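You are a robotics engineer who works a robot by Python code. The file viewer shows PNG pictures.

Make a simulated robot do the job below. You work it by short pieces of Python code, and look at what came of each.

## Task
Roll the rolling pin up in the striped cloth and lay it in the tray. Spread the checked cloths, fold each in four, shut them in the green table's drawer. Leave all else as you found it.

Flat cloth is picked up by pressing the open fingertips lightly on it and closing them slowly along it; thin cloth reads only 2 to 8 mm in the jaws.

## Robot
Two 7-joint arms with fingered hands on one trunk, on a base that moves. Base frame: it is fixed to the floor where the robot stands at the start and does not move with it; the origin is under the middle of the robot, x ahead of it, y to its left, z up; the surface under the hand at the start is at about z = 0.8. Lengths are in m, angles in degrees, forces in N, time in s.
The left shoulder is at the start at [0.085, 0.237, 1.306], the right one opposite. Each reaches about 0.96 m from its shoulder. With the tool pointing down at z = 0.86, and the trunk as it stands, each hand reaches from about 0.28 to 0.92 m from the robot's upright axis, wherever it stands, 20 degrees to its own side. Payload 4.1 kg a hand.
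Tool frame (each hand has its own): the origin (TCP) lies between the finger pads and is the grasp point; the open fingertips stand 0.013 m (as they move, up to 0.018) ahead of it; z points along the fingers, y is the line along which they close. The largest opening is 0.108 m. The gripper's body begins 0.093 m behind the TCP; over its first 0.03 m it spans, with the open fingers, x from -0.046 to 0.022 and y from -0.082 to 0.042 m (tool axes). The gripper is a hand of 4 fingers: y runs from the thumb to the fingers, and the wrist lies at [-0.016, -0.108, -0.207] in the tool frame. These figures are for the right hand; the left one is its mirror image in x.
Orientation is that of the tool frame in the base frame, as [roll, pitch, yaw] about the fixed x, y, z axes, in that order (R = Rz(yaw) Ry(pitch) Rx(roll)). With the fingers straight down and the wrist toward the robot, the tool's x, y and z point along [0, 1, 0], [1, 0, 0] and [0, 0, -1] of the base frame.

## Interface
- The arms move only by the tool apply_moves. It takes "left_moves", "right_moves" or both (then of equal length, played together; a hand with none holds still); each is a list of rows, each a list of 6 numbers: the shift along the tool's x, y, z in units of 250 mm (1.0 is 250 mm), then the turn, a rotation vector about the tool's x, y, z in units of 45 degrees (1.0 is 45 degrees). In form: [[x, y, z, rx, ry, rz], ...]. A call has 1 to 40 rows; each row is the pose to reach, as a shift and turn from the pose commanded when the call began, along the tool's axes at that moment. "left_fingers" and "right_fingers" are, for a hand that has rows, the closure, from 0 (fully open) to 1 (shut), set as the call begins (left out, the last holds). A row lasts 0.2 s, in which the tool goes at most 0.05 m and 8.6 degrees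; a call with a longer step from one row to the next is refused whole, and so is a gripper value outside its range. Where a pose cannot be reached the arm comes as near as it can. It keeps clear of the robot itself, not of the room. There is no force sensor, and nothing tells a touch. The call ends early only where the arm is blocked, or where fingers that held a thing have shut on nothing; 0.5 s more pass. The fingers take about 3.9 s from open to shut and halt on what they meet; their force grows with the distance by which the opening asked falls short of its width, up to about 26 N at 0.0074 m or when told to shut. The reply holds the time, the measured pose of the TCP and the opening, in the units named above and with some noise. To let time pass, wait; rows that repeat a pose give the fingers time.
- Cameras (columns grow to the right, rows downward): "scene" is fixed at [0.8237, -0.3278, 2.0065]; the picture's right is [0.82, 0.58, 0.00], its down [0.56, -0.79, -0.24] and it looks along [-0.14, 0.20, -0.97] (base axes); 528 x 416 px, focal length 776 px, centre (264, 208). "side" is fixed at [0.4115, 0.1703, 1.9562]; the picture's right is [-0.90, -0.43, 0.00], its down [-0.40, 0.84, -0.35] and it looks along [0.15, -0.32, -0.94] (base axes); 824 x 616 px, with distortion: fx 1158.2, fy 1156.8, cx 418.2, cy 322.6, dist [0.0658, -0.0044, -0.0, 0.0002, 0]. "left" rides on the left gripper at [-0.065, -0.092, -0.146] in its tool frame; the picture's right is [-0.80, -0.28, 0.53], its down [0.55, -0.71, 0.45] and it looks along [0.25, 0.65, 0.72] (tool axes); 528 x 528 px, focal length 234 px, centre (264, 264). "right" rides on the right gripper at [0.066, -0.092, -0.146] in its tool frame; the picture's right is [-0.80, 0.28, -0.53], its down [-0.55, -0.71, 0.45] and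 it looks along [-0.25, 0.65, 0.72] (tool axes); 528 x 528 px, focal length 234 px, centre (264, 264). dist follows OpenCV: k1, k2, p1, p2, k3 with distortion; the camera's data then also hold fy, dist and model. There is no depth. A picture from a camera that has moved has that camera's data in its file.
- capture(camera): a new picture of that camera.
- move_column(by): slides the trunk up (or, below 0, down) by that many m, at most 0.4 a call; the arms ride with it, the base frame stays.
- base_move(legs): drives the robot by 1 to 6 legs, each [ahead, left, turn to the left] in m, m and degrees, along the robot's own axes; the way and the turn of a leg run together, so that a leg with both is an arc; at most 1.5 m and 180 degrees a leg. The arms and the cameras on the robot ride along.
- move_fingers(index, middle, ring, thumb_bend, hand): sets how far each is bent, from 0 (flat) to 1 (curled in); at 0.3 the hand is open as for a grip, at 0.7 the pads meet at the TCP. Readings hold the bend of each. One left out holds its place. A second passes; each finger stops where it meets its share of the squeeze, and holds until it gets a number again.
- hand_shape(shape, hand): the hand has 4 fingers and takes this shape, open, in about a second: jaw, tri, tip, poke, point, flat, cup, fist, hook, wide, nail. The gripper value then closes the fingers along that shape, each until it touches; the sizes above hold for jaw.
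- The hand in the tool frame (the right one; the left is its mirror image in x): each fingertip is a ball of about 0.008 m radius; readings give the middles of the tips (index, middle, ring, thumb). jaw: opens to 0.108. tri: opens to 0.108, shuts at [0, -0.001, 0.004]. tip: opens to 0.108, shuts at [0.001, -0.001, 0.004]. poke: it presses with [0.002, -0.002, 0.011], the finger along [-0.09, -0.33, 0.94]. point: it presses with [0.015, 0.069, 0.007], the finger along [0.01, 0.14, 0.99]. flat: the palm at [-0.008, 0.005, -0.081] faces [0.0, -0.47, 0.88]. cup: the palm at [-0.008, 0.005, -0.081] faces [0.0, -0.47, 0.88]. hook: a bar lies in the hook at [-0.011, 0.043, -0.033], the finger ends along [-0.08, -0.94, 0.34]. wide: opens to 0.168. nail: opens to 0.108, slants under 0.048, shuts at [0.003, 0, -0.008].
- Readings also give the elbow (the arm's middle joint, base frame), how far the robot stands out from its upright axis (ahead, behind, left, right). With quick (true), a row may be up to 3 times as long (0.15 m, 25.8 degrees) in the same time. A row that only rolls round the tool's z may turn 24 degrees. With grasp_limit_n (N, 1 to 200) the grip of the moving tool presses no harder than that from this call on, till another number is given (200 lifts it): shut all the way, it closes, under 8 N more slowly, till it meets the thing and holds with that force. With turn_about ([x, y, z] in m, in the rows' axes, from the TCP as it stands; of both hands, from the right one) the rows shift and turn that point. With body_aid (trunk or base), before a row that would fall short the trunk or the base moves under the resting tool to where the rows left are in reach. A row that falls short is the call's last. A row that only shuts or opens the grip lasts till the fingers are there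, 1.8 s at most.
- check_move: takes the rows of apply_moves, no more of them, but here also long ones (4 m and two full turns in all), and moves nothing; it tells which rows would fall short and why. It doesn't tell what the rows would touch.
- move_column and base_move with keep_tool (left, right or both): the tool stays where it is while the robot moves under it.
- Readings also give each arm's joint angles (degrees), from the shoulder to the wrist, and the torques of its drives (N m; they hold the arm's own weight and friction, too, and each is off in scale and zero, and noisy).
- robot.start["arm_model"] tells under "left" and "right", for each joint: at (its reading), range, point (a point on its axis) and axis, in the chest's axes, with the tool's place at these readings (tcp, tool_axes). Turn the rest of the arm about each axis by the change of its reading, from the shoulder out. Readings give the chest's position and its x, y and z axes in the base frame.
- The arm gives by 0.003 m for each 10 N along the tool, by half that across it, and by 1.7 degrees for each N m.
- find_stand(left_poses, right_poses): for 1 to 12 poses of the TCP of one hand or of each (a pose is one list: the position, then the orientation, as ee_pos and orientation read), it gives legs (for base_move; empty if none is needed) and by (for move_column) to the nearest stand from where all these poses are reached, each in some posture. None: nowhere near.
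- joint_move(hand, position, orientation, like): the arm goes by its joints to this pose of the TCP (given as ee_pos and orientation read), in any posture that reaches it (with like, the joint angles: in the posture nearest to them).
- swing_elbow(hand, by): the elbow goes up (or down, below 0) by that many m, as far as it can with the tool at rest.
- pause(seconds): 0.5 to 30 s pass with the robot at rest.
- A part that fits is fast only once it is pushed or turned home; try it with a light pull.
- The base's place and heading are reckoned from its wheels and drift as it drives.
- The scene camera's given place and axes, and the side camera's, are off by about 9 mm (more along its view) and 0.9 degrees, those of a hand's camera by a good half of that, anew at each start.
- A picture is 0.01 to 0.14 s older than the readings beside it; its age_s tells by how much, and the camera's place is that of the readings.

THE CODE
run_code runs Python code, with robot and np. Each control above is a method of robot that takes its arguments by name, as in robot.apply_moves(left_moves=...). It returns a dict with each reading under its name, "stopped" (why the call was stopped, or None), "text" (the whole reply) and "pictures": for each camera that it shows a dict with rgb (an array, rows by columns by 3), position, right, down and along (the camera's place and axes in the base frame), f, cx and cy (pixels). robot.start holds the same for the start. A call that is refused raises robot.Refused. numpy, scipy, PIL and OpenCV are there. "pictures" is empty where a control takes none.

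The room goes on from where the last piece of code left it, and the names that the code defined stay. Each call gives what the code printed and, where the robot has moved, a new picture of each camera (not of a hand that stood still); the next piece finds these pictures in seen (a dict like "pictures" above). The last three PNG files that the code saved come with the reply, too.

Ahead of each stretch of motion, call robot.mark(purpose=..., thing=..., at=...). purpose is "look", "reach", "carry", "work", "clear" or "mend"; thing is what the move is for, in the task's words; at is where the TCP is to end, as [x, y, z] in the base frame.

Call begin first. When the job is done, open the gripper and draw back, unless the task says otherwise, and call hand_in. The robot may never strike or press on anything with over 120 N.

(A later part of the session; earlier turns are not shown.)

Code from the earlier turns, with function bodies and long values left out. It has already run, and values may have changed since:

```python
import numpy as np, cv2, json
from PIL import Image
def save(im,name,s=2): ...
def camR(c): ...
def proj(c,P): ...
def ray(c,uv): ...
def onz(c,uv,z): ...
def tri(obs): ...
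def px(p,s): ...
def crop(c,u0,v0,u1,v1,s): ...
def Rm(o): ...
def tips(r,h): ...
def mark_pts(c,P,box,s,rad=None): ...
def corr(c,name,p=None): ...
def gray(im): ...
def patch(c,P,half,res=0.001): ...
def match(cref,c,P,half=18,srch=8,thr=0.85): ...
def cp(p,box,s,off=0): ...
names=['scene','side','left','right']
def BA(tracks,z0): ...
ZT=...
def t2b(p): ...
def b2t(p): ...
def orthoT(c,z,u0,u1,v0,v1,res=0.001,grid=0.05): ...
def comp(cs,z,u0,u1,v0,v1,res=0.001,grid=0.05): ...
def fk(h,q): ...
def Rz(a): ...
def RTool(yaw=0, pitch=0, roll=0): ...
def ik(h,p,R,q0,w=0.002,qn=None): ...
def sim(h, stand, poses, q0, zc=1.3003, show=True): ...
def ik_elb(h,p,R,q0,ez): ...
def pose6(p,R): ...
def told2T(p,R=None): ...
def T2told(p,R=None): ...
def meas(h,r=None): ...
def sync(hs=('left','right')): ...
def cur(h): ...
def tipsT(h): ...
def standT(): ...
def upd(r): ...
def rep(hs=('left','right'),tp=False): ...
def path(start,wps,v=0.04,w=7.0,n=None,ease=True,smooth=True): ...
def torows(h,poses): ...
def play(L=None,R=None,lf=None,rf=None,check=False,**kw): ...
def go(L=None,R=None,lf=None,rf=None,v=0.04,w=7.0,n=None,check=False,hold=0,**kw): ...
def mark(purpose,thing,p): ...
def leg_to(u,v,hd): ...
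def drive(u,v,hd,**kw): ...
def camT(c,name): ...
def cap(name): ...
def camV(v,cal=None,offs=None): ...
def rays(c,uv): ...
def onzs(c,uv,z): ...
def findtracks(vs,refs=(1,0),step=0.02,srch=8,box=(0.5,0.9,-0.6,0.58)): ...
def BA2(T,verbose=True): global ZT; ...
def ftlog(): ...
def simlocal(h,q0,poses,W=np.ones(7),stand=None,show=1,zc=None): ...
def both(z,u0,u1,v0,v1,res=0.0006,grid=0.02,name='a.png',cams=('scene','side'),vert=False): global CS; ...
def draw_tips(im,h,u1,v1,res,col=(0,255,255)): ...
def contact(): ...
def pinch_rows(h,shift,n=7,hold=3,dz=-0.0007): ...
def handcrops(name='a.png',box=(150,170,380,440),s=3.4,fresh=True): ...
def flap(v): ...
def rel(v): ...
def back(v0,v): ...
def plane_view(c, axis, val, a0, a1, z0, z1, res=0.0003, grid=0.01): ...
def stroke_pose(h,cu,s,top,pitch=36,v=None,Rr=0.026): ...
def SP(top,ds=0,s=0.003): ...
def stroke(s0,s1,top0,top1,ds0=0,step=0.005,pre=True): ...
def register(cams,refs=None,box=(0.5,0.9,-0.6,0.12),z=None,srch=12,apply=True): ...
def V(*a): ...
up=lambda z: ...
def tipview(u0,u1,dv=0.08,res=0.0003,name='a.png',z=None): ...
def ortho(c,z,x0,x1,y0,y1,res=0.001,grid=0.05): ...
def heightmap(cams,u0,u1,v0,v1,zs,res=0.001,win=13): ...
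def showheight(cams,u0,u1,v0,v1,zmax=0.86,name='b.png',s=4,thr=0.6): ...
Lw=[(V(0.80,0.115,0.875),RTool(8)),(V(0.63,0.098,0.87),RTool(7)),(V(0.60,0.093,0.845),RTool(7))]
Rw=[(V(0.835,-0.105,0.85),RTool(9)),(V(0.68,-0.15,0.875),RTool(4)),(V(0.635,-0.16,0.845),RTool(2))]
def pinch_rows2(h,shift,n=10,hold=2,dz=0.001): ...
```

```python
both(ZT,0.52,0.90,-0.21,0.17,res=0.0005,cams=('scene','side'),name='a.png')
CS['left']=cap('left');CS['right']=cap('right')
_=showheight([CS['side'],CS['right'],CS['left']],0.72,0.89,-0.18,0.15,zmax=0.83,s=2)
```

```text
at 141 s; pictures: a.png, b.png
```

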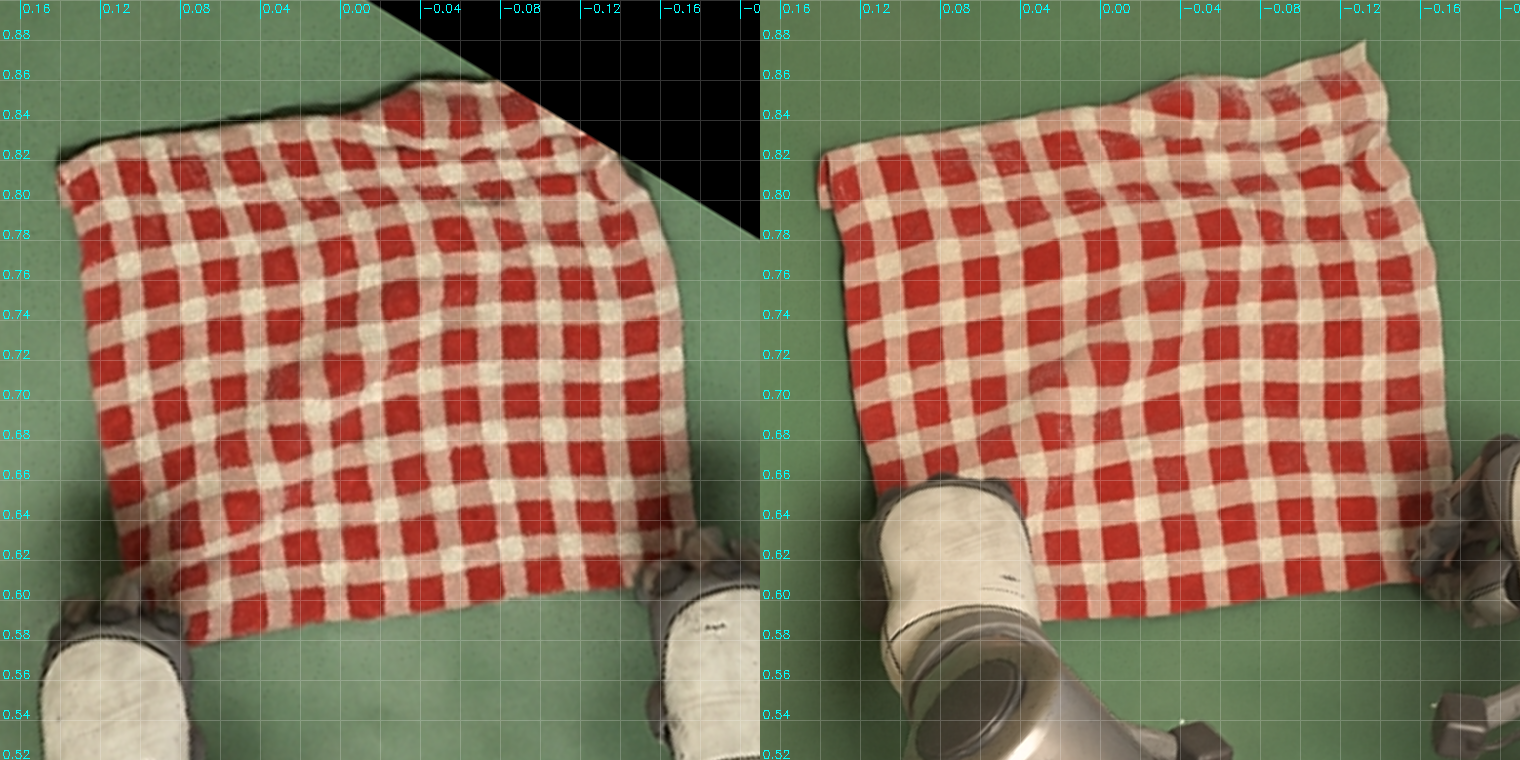

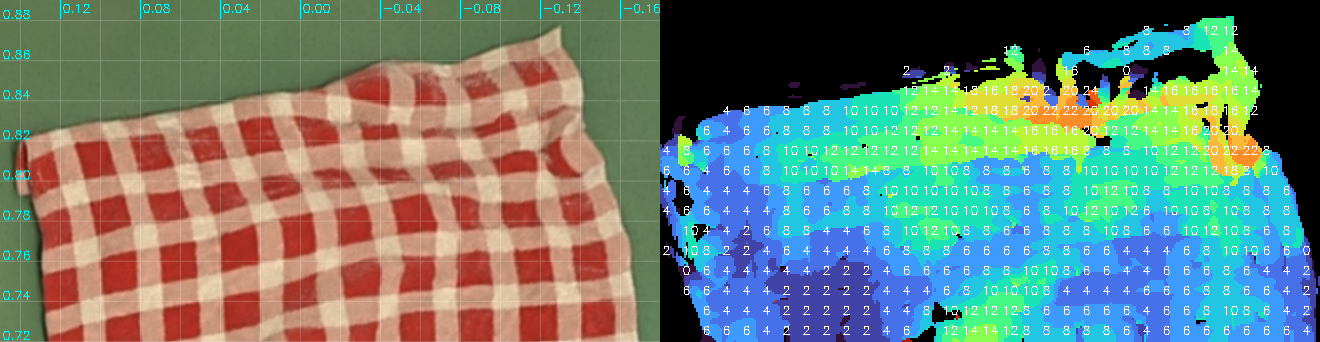

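```python
mark('mend','red checked cloth',(0.80,0.085,1.13))
def pair(u,z,pitch,vl=0.085,vr=-0.163,du=0): return (V(u,vl,z),RTool(0,pitch)),(V(u+du,vr,z),RTool(0,pitch))
W=[pair(0.62,0.90,5,0.088,-0.161,0.015),pair(0.72,1.03,12),pair(0.80,1.135,18)]
W2=[pair(0.81,1.09,15),pair(0.70,0.97,8),pair(0.56,0.83,0)]
r=go(L=[w[0] for w in W+W2],R=[w[1] for w in W+W2],check=True)
if 'every row is in reach' in r['text']:
    go(L=[w[0] for w in W],R=[w[1] for w in W],v=0.04); rep()
    Image.fromarray(np.hstack([plane_view(cap(k),'u',0.81,-0.22,0.15,0.79,1.16,0.0007,0.02) for k in('left','right','side')])).save('a.png')
```

```text
every row is in reach
left fingertips at the last pose, as now bent (base frame): [[0.551, -0.153, 0.825], [0.558, -0.137, 0.825], [0.563, -0.119, 0.83], [0.546, -0.143, 0.826]]
right fingertips at the last pose, as now bent (base frame): [[0.461, -0.367, 0.824], [0.451, -0.384, 0.825], [0.445, -0.4, 0.829], [0.447, -0.37, 0.825]]
t 143.5 stand [ 0.096 -0.051  0.188] chest z 1.3008
left p [0.801  0.0863 1.1349] err mm [ 1.   1.3 -0.1] deg [-0.1  0.3 -0.3] gap 0.0 bend [0.69, 0.71, 0.72, 0.7] elb [0.46  0.257 1.052]
   q [42.7, 17.3, -24.6, 112.2, 4.0, -95.7, 38.3] tq [22.2, 4.91, 4.25, 5.21, -1.22, 1.05, 0.12]
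right p [ 0.8004 -0.1629  1.1342] err mm [ 0.4  0.1 -0.8] deg [ 0.   0.1 -0. ] gap 0.0 bend [0.7, 0.71, 0.71, 0.7] elb [ 0.495 -0.465  1.173]
   q [56.2, 41.3, -52.0, 115.9, 19.9, -88.3, 70.7] tq [14.65, 4.89, 9.22, 2.75, -2.22, 0.51, 0.01]
at 144 s; pictures: scene, right, left, side, a.png
```

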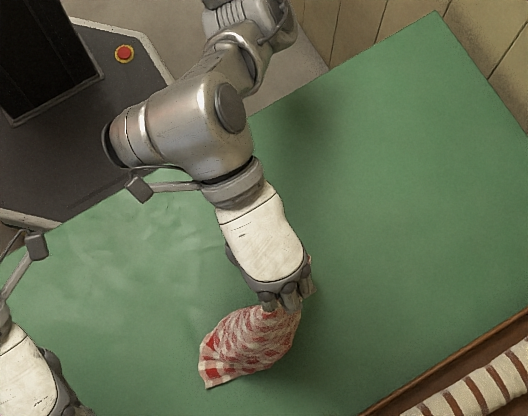

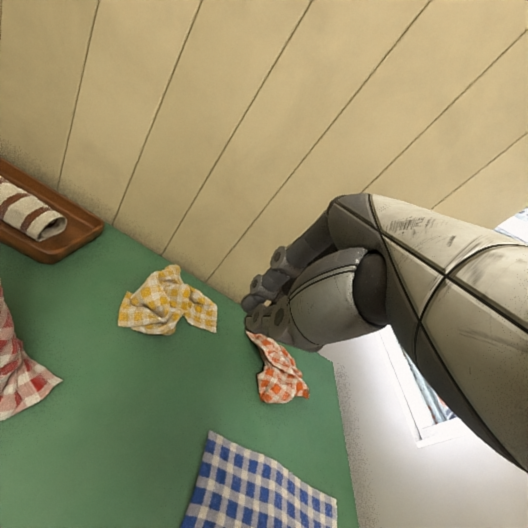

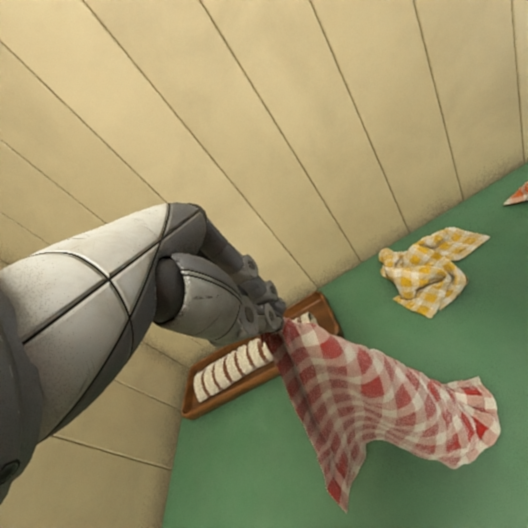

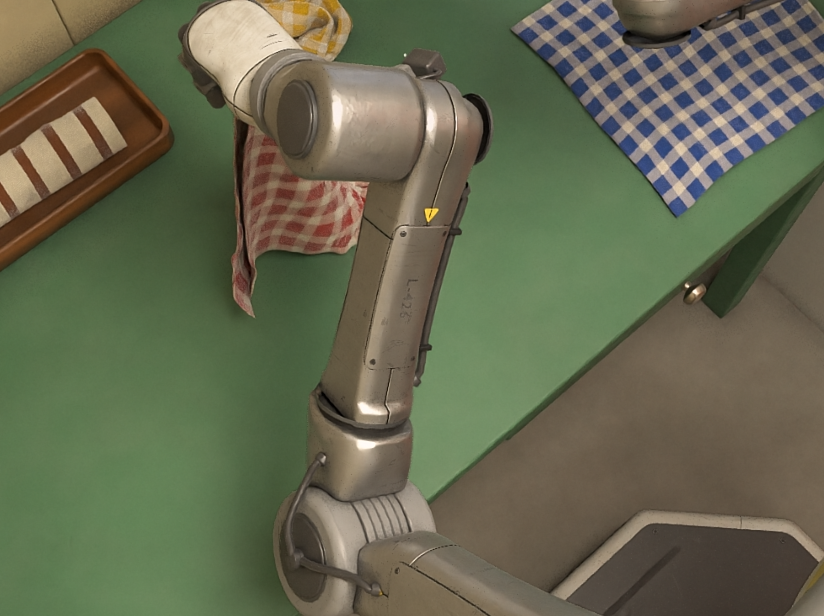

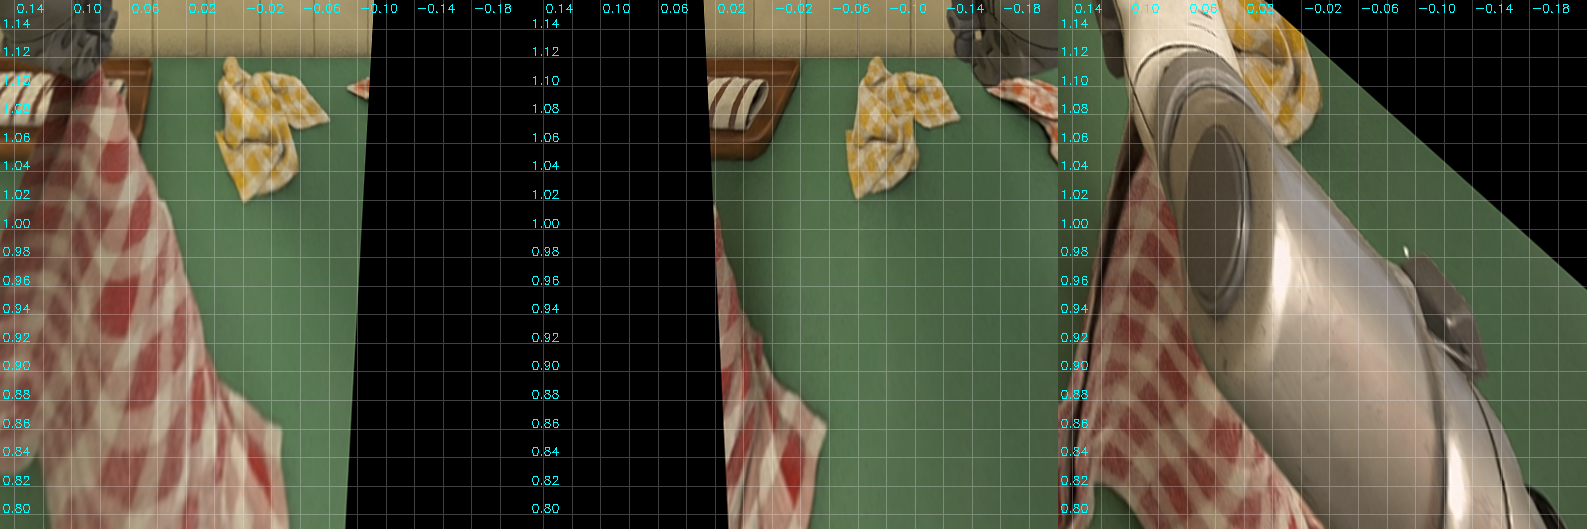

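```python
CS={k:cap(k) for k in names}
def gridcrop(c,u0,v0,u1,v1,s,step=20):
    im=crop(c,u0,v0,u1,v1,s)
    for u in range((u0//step+1)*step,u1,step):
        x=int((u-u0+.5)*s); cv2.line(im,(x,0),(x,8),(0,255,255),1); cv2.putText(im,str(u),(x-12,20),0,0.4,(0,255,255),1)
    for v in range((v0//step+1)*step,v1,step):
        y=int((v-v0+.5)*s); cv2.line(im,(0,y),(8,y),(0,255,255),1); cv2.putText(im,str(v),(10,y+4),0,0.4,(0,255,255),1)
    return im
def hcat(ims):
    H=max(i.shape[0] for i in ims); return np.hstack([np.pad(i,((0,H-i.shape[0]),(0,4),(0,0))) for i in ims])
Image.fromarray(hcat([gridcrop(CS['left'],250,300,510,528,3.3),gridcrop(CS['side'],215,100,375,330,3.3)])).save('a.png')
Image.fromarray(hcat([gridcrop(CS['scene'],185,270,330,400,5),gridcrop(CS['right'],0,280,90,430,4.3)])).save('b.png')
print(tri([(CS['left'],(342,512)),(CS['side'],(253,316))]))
print(tri([(CS['left'],(480,378)),(CS['right'],(61,379)),(CS['scene'],(205,390))]))
```

```text
(array([0.7347, 0.1747, 0.8753]), [array([0.2, 0.4]), array([-0.3, -0.1])])
(array([ 0.8322, -0.0493,  0.8072]), [array([-2.2, -1.2]), array([1.7, 1.4]), array([ 0.5, -1.6])])
at 146 s; pictures: a.png, b.png
```

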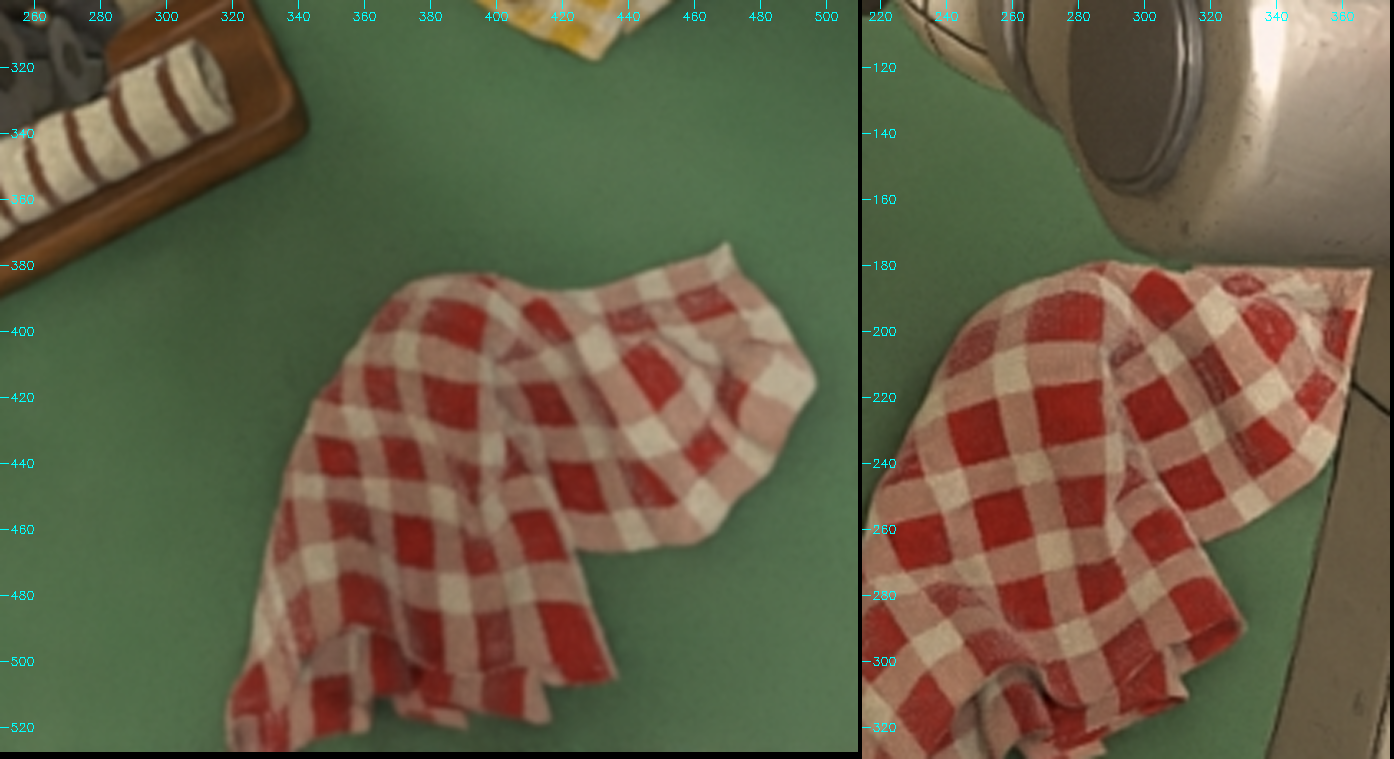

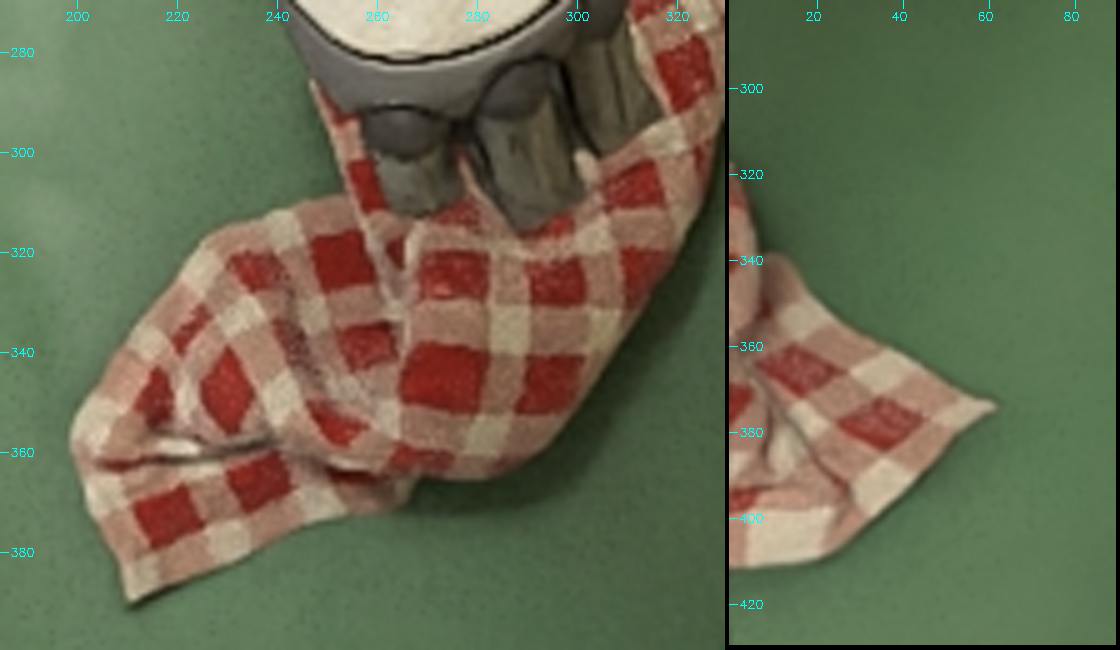

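```python
CS={k:cap(k) for k in names}; rep(tp=True)
Image.fromarray(hcat([ortho(CS[k],0.812,0.62,0.90,-0.09,0.23,0.0006,0.02) for k in ('side','left','scene')])).save('a.png')
Image.fromarray(gridcrop(CS['side'],170,160,390,380,4.5)).save('b.png')
```

```text
t 143.5 stand [ 0.096 -0.051  0.188] chest z 1.3008
left p [0.801  0.0863 1.1349] err mm [ 1.   1.3 -0.1] deg [-0.1  0.3 -0.3] gap 0.0 bend [0.69, 0.71, 0.72, 0.7] elb [0.46  0.257 1.052]
   q [42.7, 17.3, -24.6, 112.2, 4.0, -95.7, 38.3] tq [22.2, 4.91, 4.25, 5.21, -1.22, 1.05, 0.12]
   tips [[-0.009, 0.0039, 0.0058], [0.01, 0.0017, 0.0049], [0.0276, 0.001, -0.0011], [-0.0018, -0.0051, 0.0042]] z [1.1306 1.1307 1.1362 1.1294]
right p [ 0.8004 -0.1629  1.1342] err mm [ 0.4  0.1 -0.8] deg [ 0.   0.1 -0. ] gap 0.0 bend [0.7, 0.71, 0.71, 0.7] elb [ 0.495 -0.465  1.173]
   q [56.2, 41.3, -52.0, 115.9, 19.9, -88.3, 70.7] tq [14.65, 4.89, 9.22, 2.75, -2.22, 0.51, 0.01]
   tips [[0.0088, 0.0046, 0.0048], [-0.0102, 0.0029, 0.0043], [-0.0277, 0.0045, -0.0002], [0.0011, -0.0058, 0.0043]] z [1.131  1.131  1.1358 1.1283]
at 148 s; pictures: a.png, b.png
```

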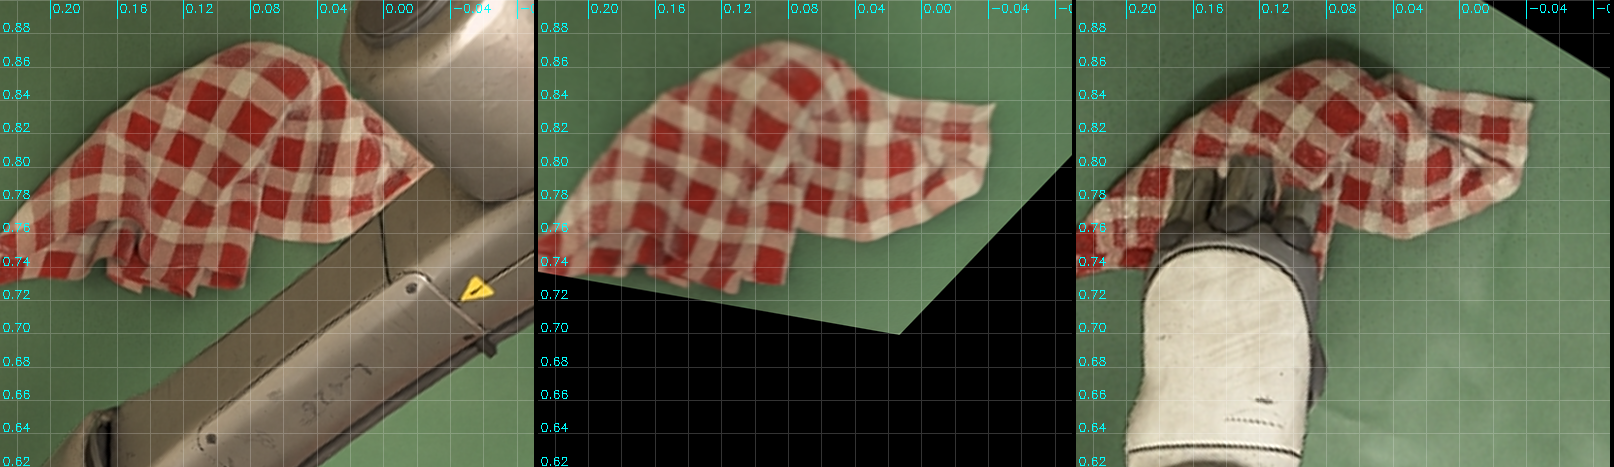

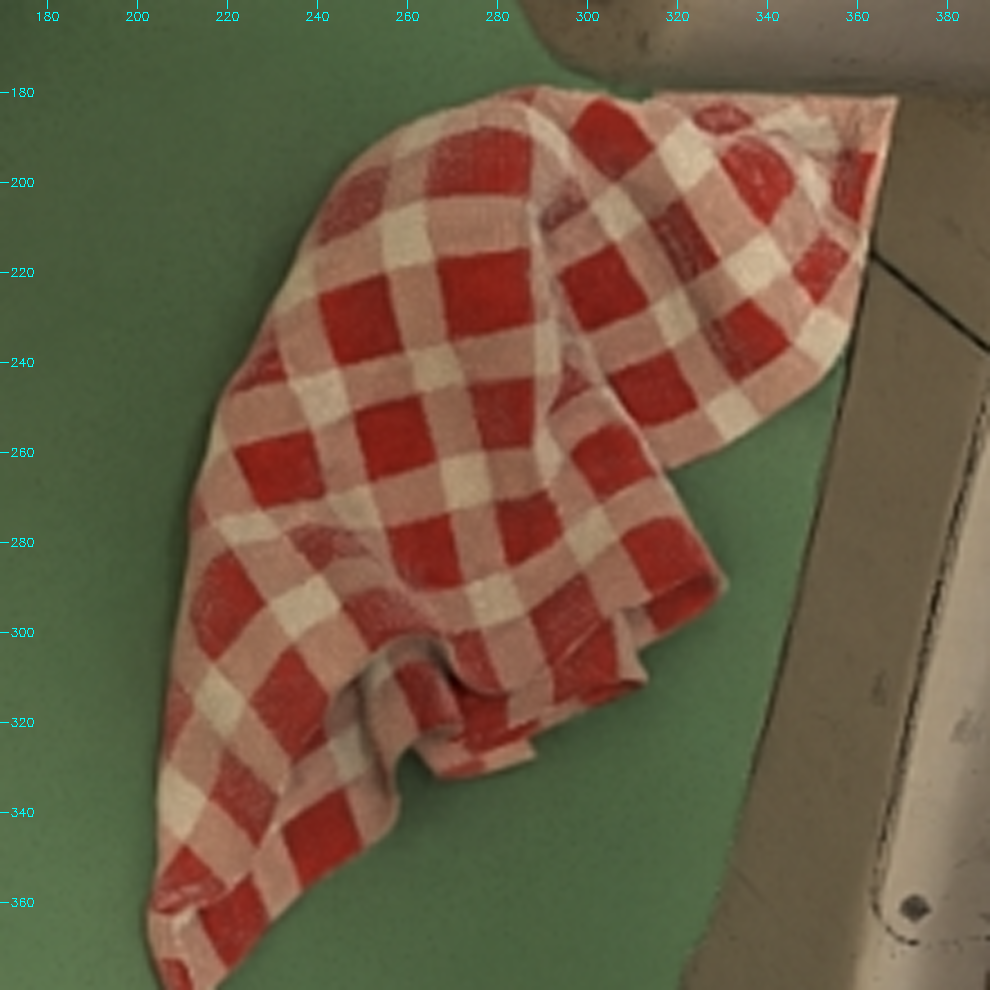

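```python
Image.fromarray(hcat([gridcrop(CS['side'],175,280,345,420,5),gridcrop(CS['scene'],280,215,380,315,7)])).save('a.png')
Image.fromarray(ortho(CS['side'],0.806,0.68,0.90,-0.06,0.30,0.0003,0.02)).save('c.png')
_=showheight([CS['side'],CS['left']],0.70,0.89,-0.06,0.28,zmax=0.86,s=2)
```

```text
at 148 s; pictures: a.png, c.png, b.png
```

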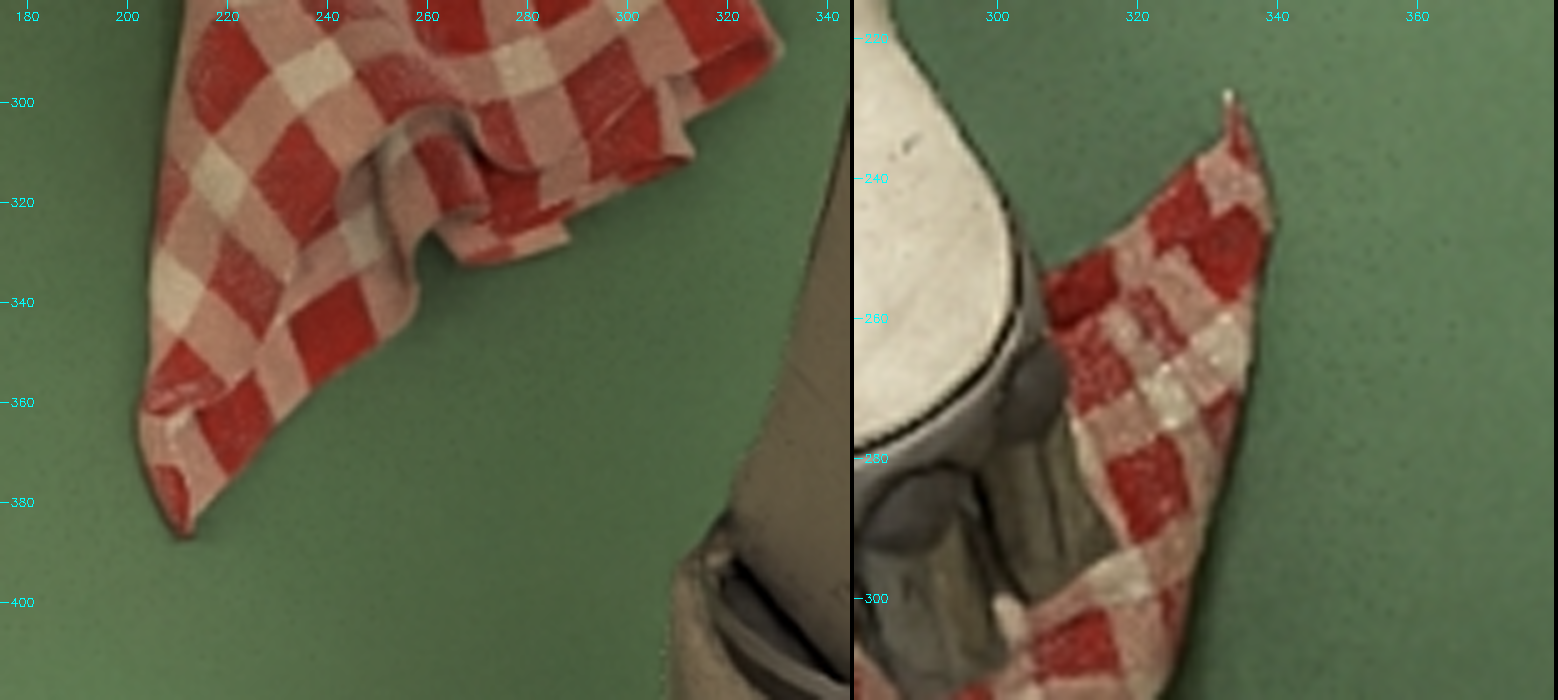

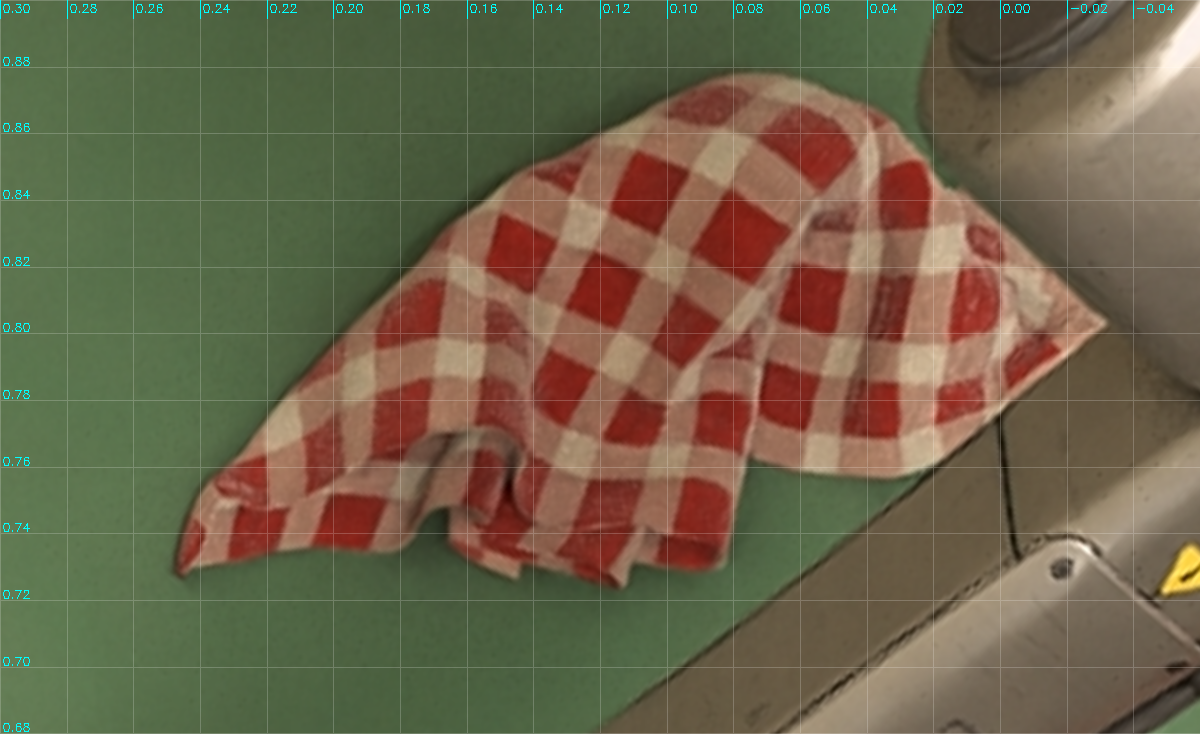

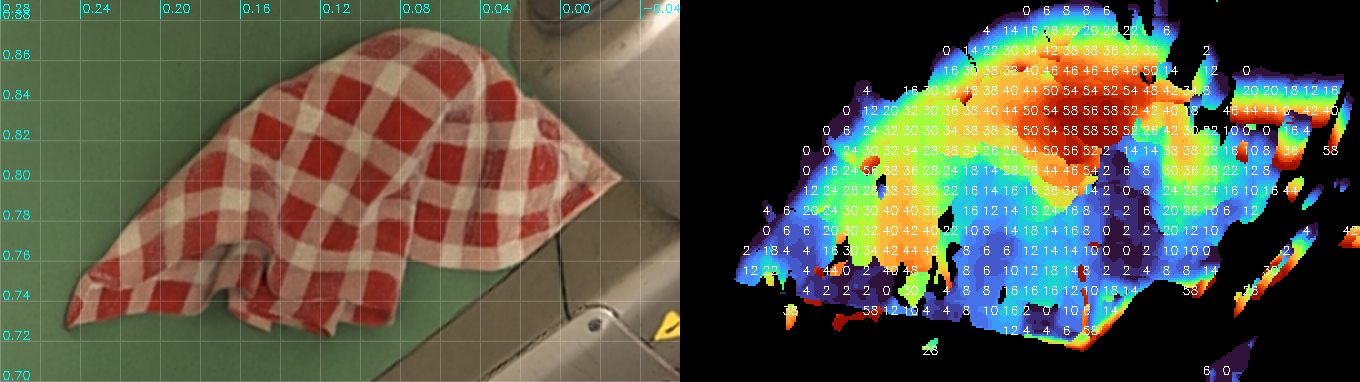

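```python
mark('mend','red checked cloth',(0.745,0.22,0.814))
Rl=RTool(22,0); pL=V(0.746,0.220,0.8145)
go(L=[(V(0.765,0.19,0.93),RTool(16,4)),(pL+up(0.05),Rl),(pL+up(0.022),Rl)],lf=0.58,v=0.04); rep(('left',))
c=cap('left'); s_=cap('scene')
Image.fromarray(hcat([draw_tips(ortho(k,0.812,0.68,0.82,0.14,0.30,0.0003,0.02),'left',0.82,0.30,0.0003) for k in (c,CS['side'])]+[crop(c,200,220,360,400,3)])).save('a.png')
```

```text
t 150.9 stand [ 0.096 -0.051  0.188] chest z 1.3012
left p [0.7468 0.221  0.8354] err mm [ 0.8  1.  -1.1] deg [ 0.   0.2 -0.1] gap 0.0446 bend [0.53, 0.53, 0.53, 0.54] elb [0.325 0.29  0.963]
   q [19.2, 18.1, -22.8, 94.2, -3.6, -79.8, 50.3] tq [17.46, 4.25, 3.92, 7.91, -1.57, 0.67, 0.15]
at 151 s; pictures: scene, left, side, a.png
```

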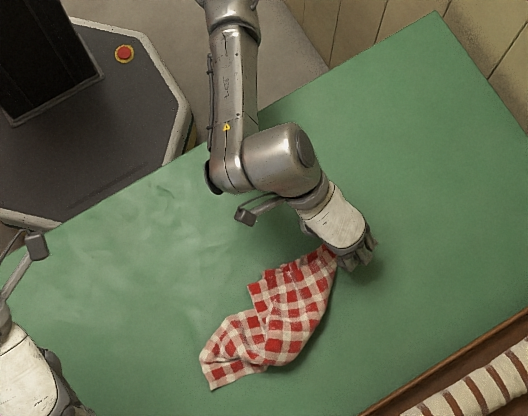

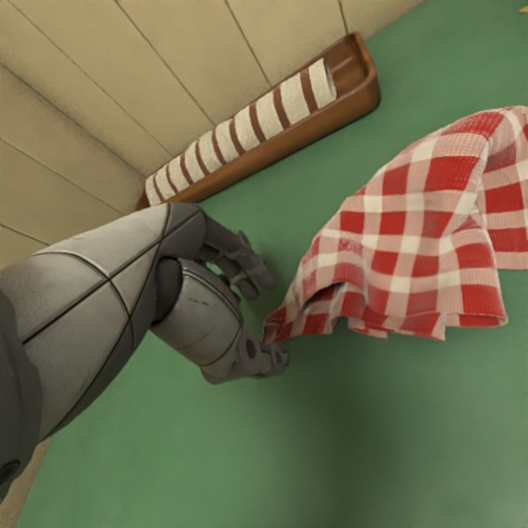

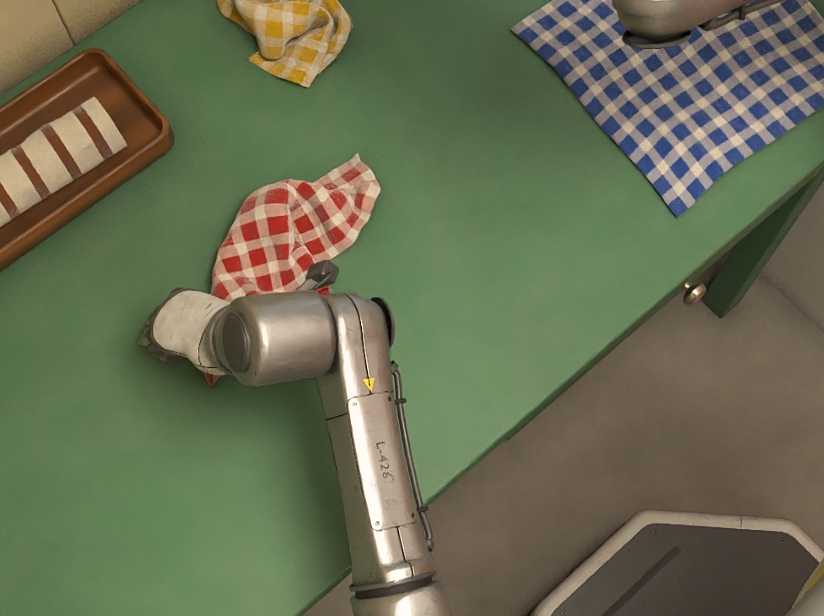

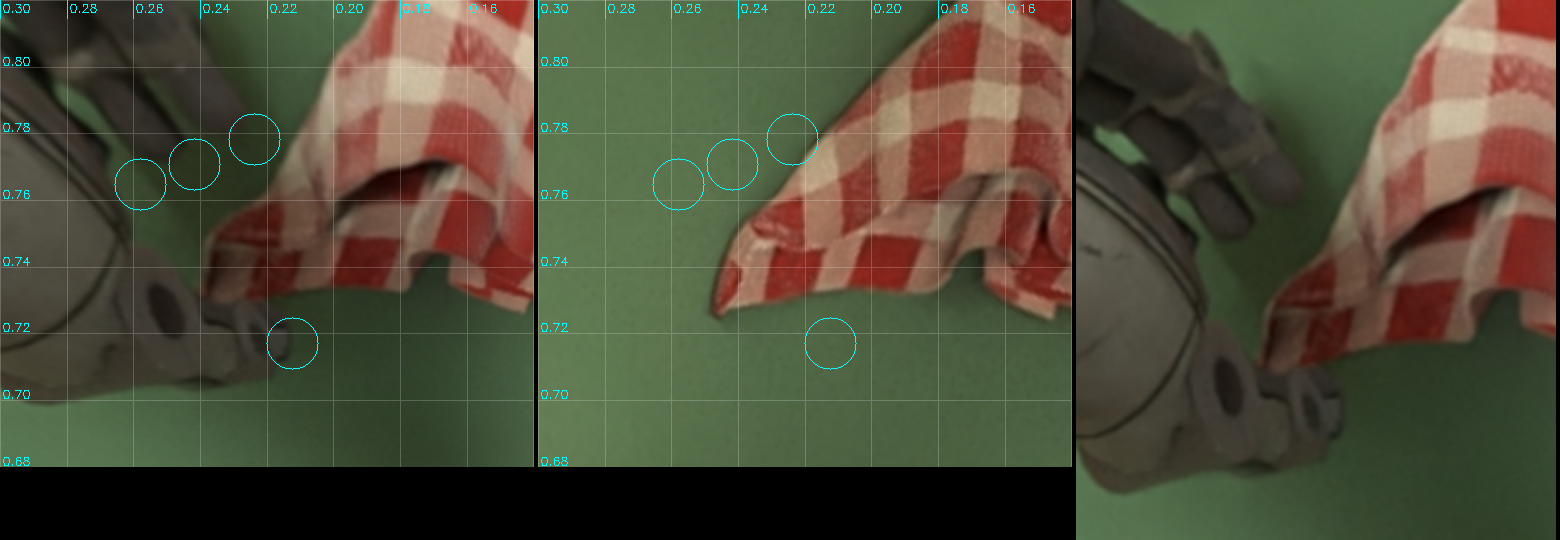

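```python
c=cap('left')
Z,b=heightmap([c,CS['side']],0.71,0.81,0.14,0.26,np.arange(0.8,0.845,0.002),win=11)
_=showheight([CS['side'],c],0.71,0.81,0.14,0.26,zmax=0.845,s=6)
Image.fromarray(crop(c,250,250,380,360,8)).save('a.png')
```

```text
at 153 s; pictures: b.png, a.png
```

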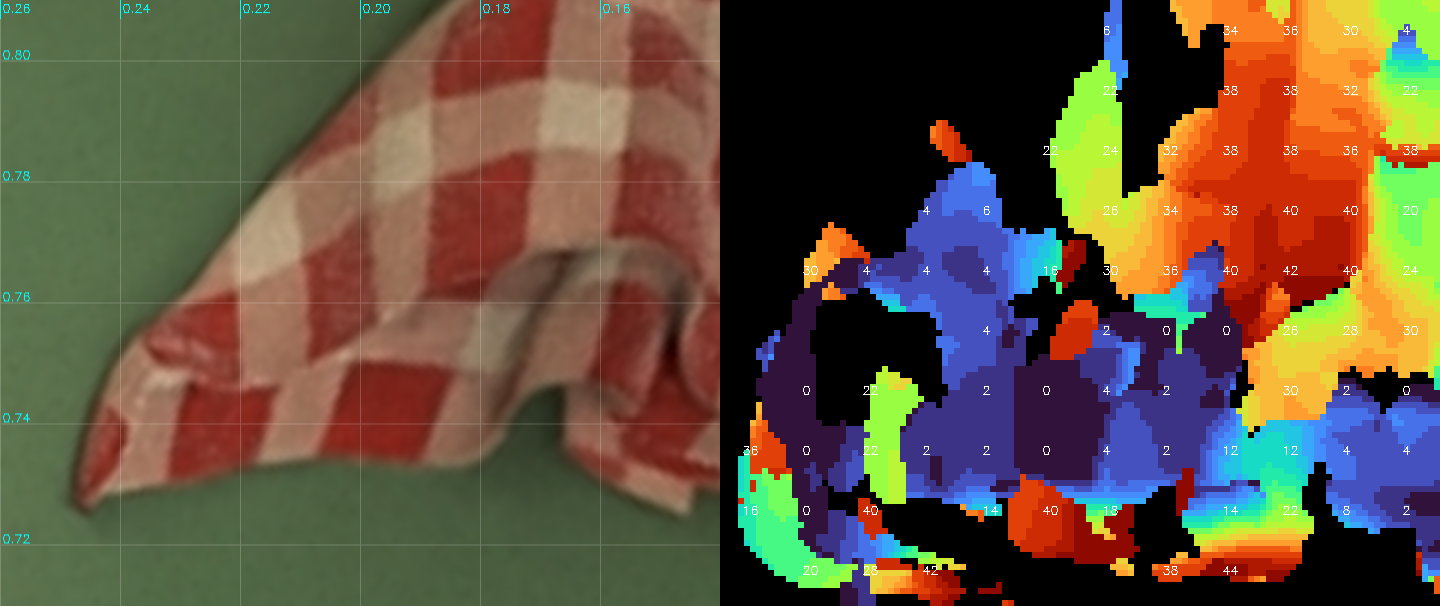

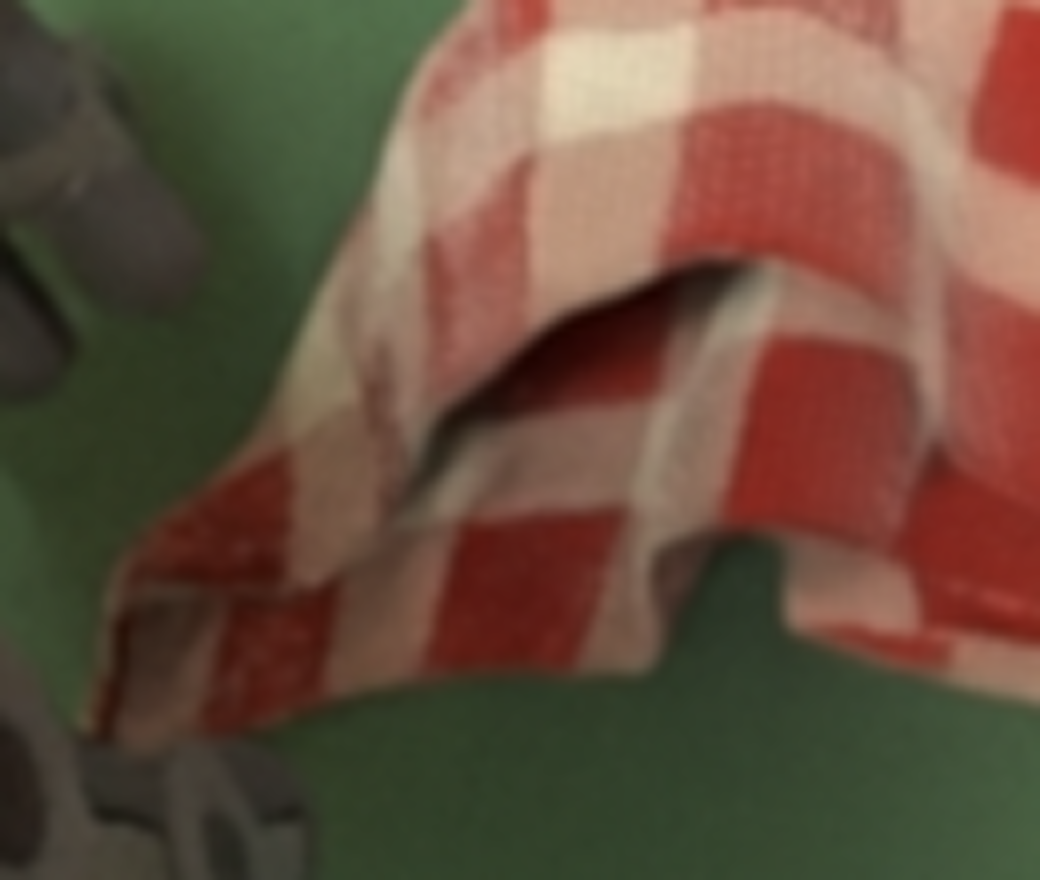

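```python
Rl=RTool(22,0.7); pL=V(0.752,0.212,0.8125)
go(L=[(pL+up(0.008),Rl),(pL,Rl)],v=0.008); rep(('left',))
play(L=[cur('left')]*2,lf=1,grasp_limit_n=7); rep(('left',),True)
i1=crop(cap('left'),210,240,350,390,4)
go(L=[(pL+V(0,-0.008,0.05),RTool(20,2))],v=0.012,grasp_limit_n=12); rep(('left',),True)
Image.fromarray(hcat([i1,crop(cap('left'),210,240,350,390,4)])).save('a.png')
```

```text
t 156.4 stand [ 0.096 -0.051  0.188] chest z 1.3013
left p [0.7524 0.2126 0.8135] err mm [0.4 0.6 1. ] deg [-0.1  0.3 -0.1] gap 0.0446 bend [0.53, 0.53, 0.53, 0.54] elb [0.324 0.281 0.961]
   q [19.1, 16.8, -23.8, 90.1, -5.6, -75.8, 51.8] tq [15.75, 3.2, 2.47, 7.25, -0.8, 0.53, 0.03]
t 159.3 stand [ 0.096 -0.051  0.188] chest z 1.3012
left p [0.7525 0.2128 0.814 ] err mm [0.5 0.8 1.5] deg [-0.2  0.2 -0.1] gap 0.0 bend [0.7, 0.71, 0.71, 0.69] elb [0.324 0.281 0.961]
   q [19.1, 16.8, -23.8, 90.2, -5.5, -75.8, 51.8] tq [15.83, 3.31, 2.64, 6.76, -0.83, 0.43, 0.11]
   tips [[-0.0097, 0.0053, 0.0055], [0.0092, 0.0038, 0.0043], [0.0283, 0.001, 0.0005], [-0.0002, -0.0119, 0.0037]] z [0.8086 0.8097 0.8135 0.8102]
t 161.2 stand [ 0.096 -0.051  0.188] chest z 1.3012
left p [0.7531 0.2049 0.8617] err mm [ 1.1  0.9 -0.8] deg [-0.   0.1  0.1] gap 0.0 bend [0.7, 0.71, 0.71, 0.69] elb [0.332 0.284 0.965]
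   q [20.3, 17.3, -23.1, 96.9, -4.8, -81.5, 49.1] tq [17.84, 3.31, 3.89, 7.85, -1.42, 0.57, 0.1]
   tips [[-0.0088, 0.0047, 0.0049], [0.01, 0.0036, 0.0042], [0.0283, 0.001, 0.0005], [-0.0001, -0.0103, 0.0039]] z [0.857  0.8576 0.8612 0.8575]
at 161 s; pictures: scene, left, side, a.png
```

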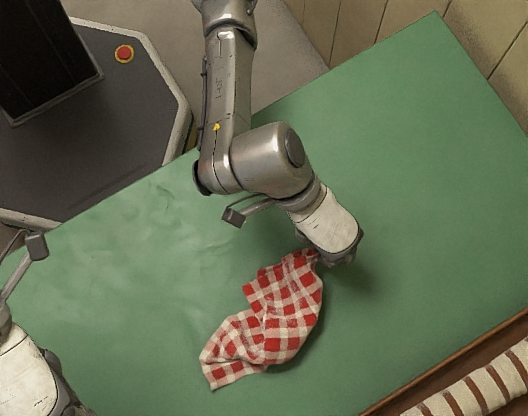

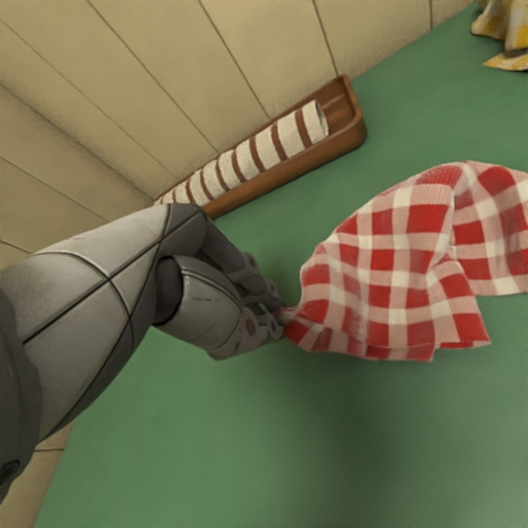

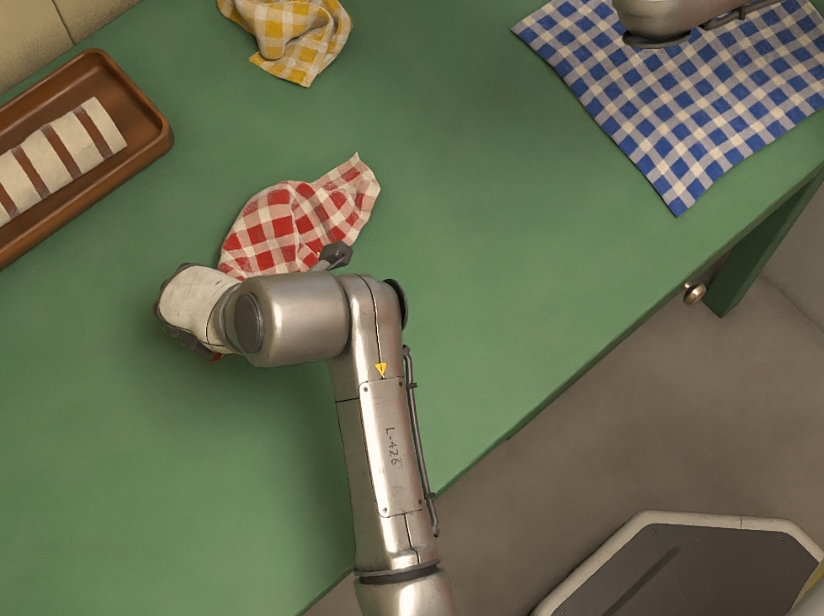

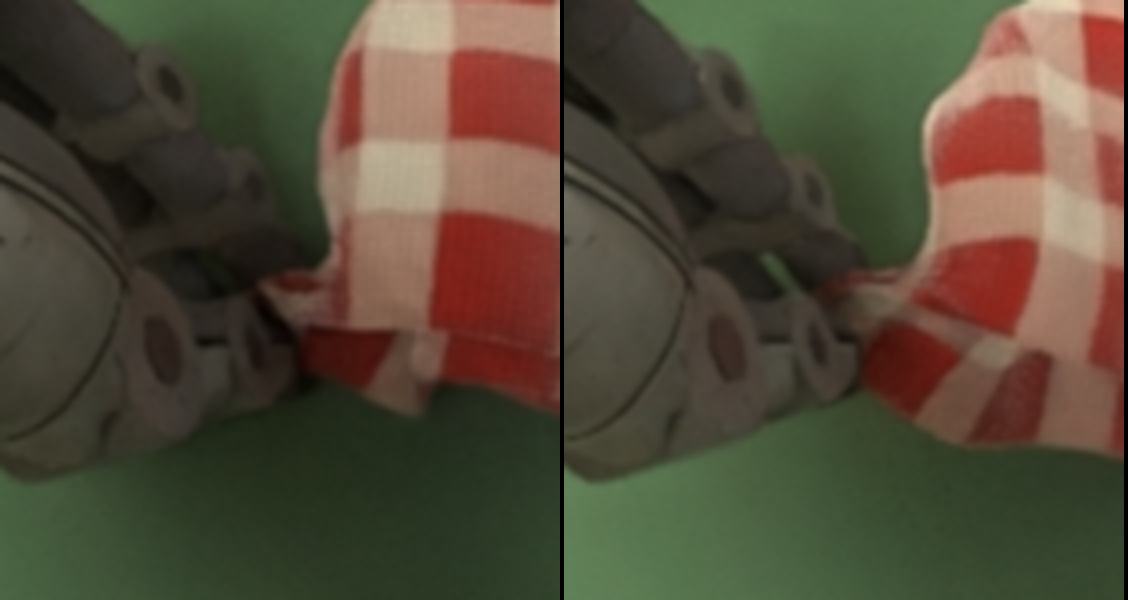

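```python
mark('work','red checked cloth',(0.68,0.05,1.25))
Lw=[(V(0.755,0.15,1.0),RTool(12,10)),(V(0.73,0.08,1.17),RTool(4,20)),(V(0.69,0.05,1.25),RTool(0,28))]
Rw=[(V(0.70,-0.20,1.08),RTool(-10,10,35)),(V(0.61,-0.15,1.0),RTool(-25,0,80))]
r=go(L=Lw,R=Rw,check=True)
if 'every row is in reach' in r['text']:
    go(L=Lw,R=Rw,v=0.03,rf=0.45); rep(tp=True)
```

```text
every row is in reach
left fingertips at the last pose, as now bent (base frame): [[0.66, -0.238, 1.248], [0.666, -0.22, 1.248], [0.669, -0.202, 1.249], [0.65, -0.224, 1.241]]
right fingertips at the last pose, as now bent (base frame): [[0.511, -0.38, 1.007], [0.507, -0.382, 0.989], [0.502, -0.387, 0.972], [0.502, -0.374, 1.0]]
t 165.2 stand [ 0.096 -0.051  0.188] chest z 1.3005
left p [0.6909 0.0509 1.2499] err mm [ 0.9  0.9 -0.1] deg [-0.1  0.  -0. ] gap 0.0 bend [0.7, 0.71, 0.71, 0.69] elb [0.469 0.145 1.056]
   q [47.2, 1.0, -21.5, 130.7, -15.8, -115.0, 24.5] tq [19.11, 1.03, 2.53, 3.0, -0.6, 1.27, 0.16]
   tips [[-0.0088, 0.0047, 0.0049], [0.01, 0.0036, 0.0042], [0.0283, 0.001, 0.0005], [-0.0008, -0.0109, 0.0039]] z [1.2478 1.2479 1.2499 1.2413]
right p [ 0.6099 -0.1495  0.9992] err mm [-0.1  0.5 -0.8] deg [ 0.1 -0.1 -0.1] gap 0.0577 bend [0.48, 0.48, 0.48, 0.48] elb [ 0.114 -0.401  0.937]
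   q [-11.5, 19.8, -27.5, 127.3, 1.9, -25.7, 94.4] tq [3.04, 1.5, 2.04, 7.13, -1.49, 1.48, -0.22]
   tips [[0.0093, 0.0371, 0.0045], [-0.0101, 0.0373, 0.0035], [-0.0273, 0.0379, 0.0007], [-0.0035, -0.0363, 0.0018]] z [1.0076 0.9887 0.9722 0.9954]
at 165 s; pictures: scene, right, left, side
```

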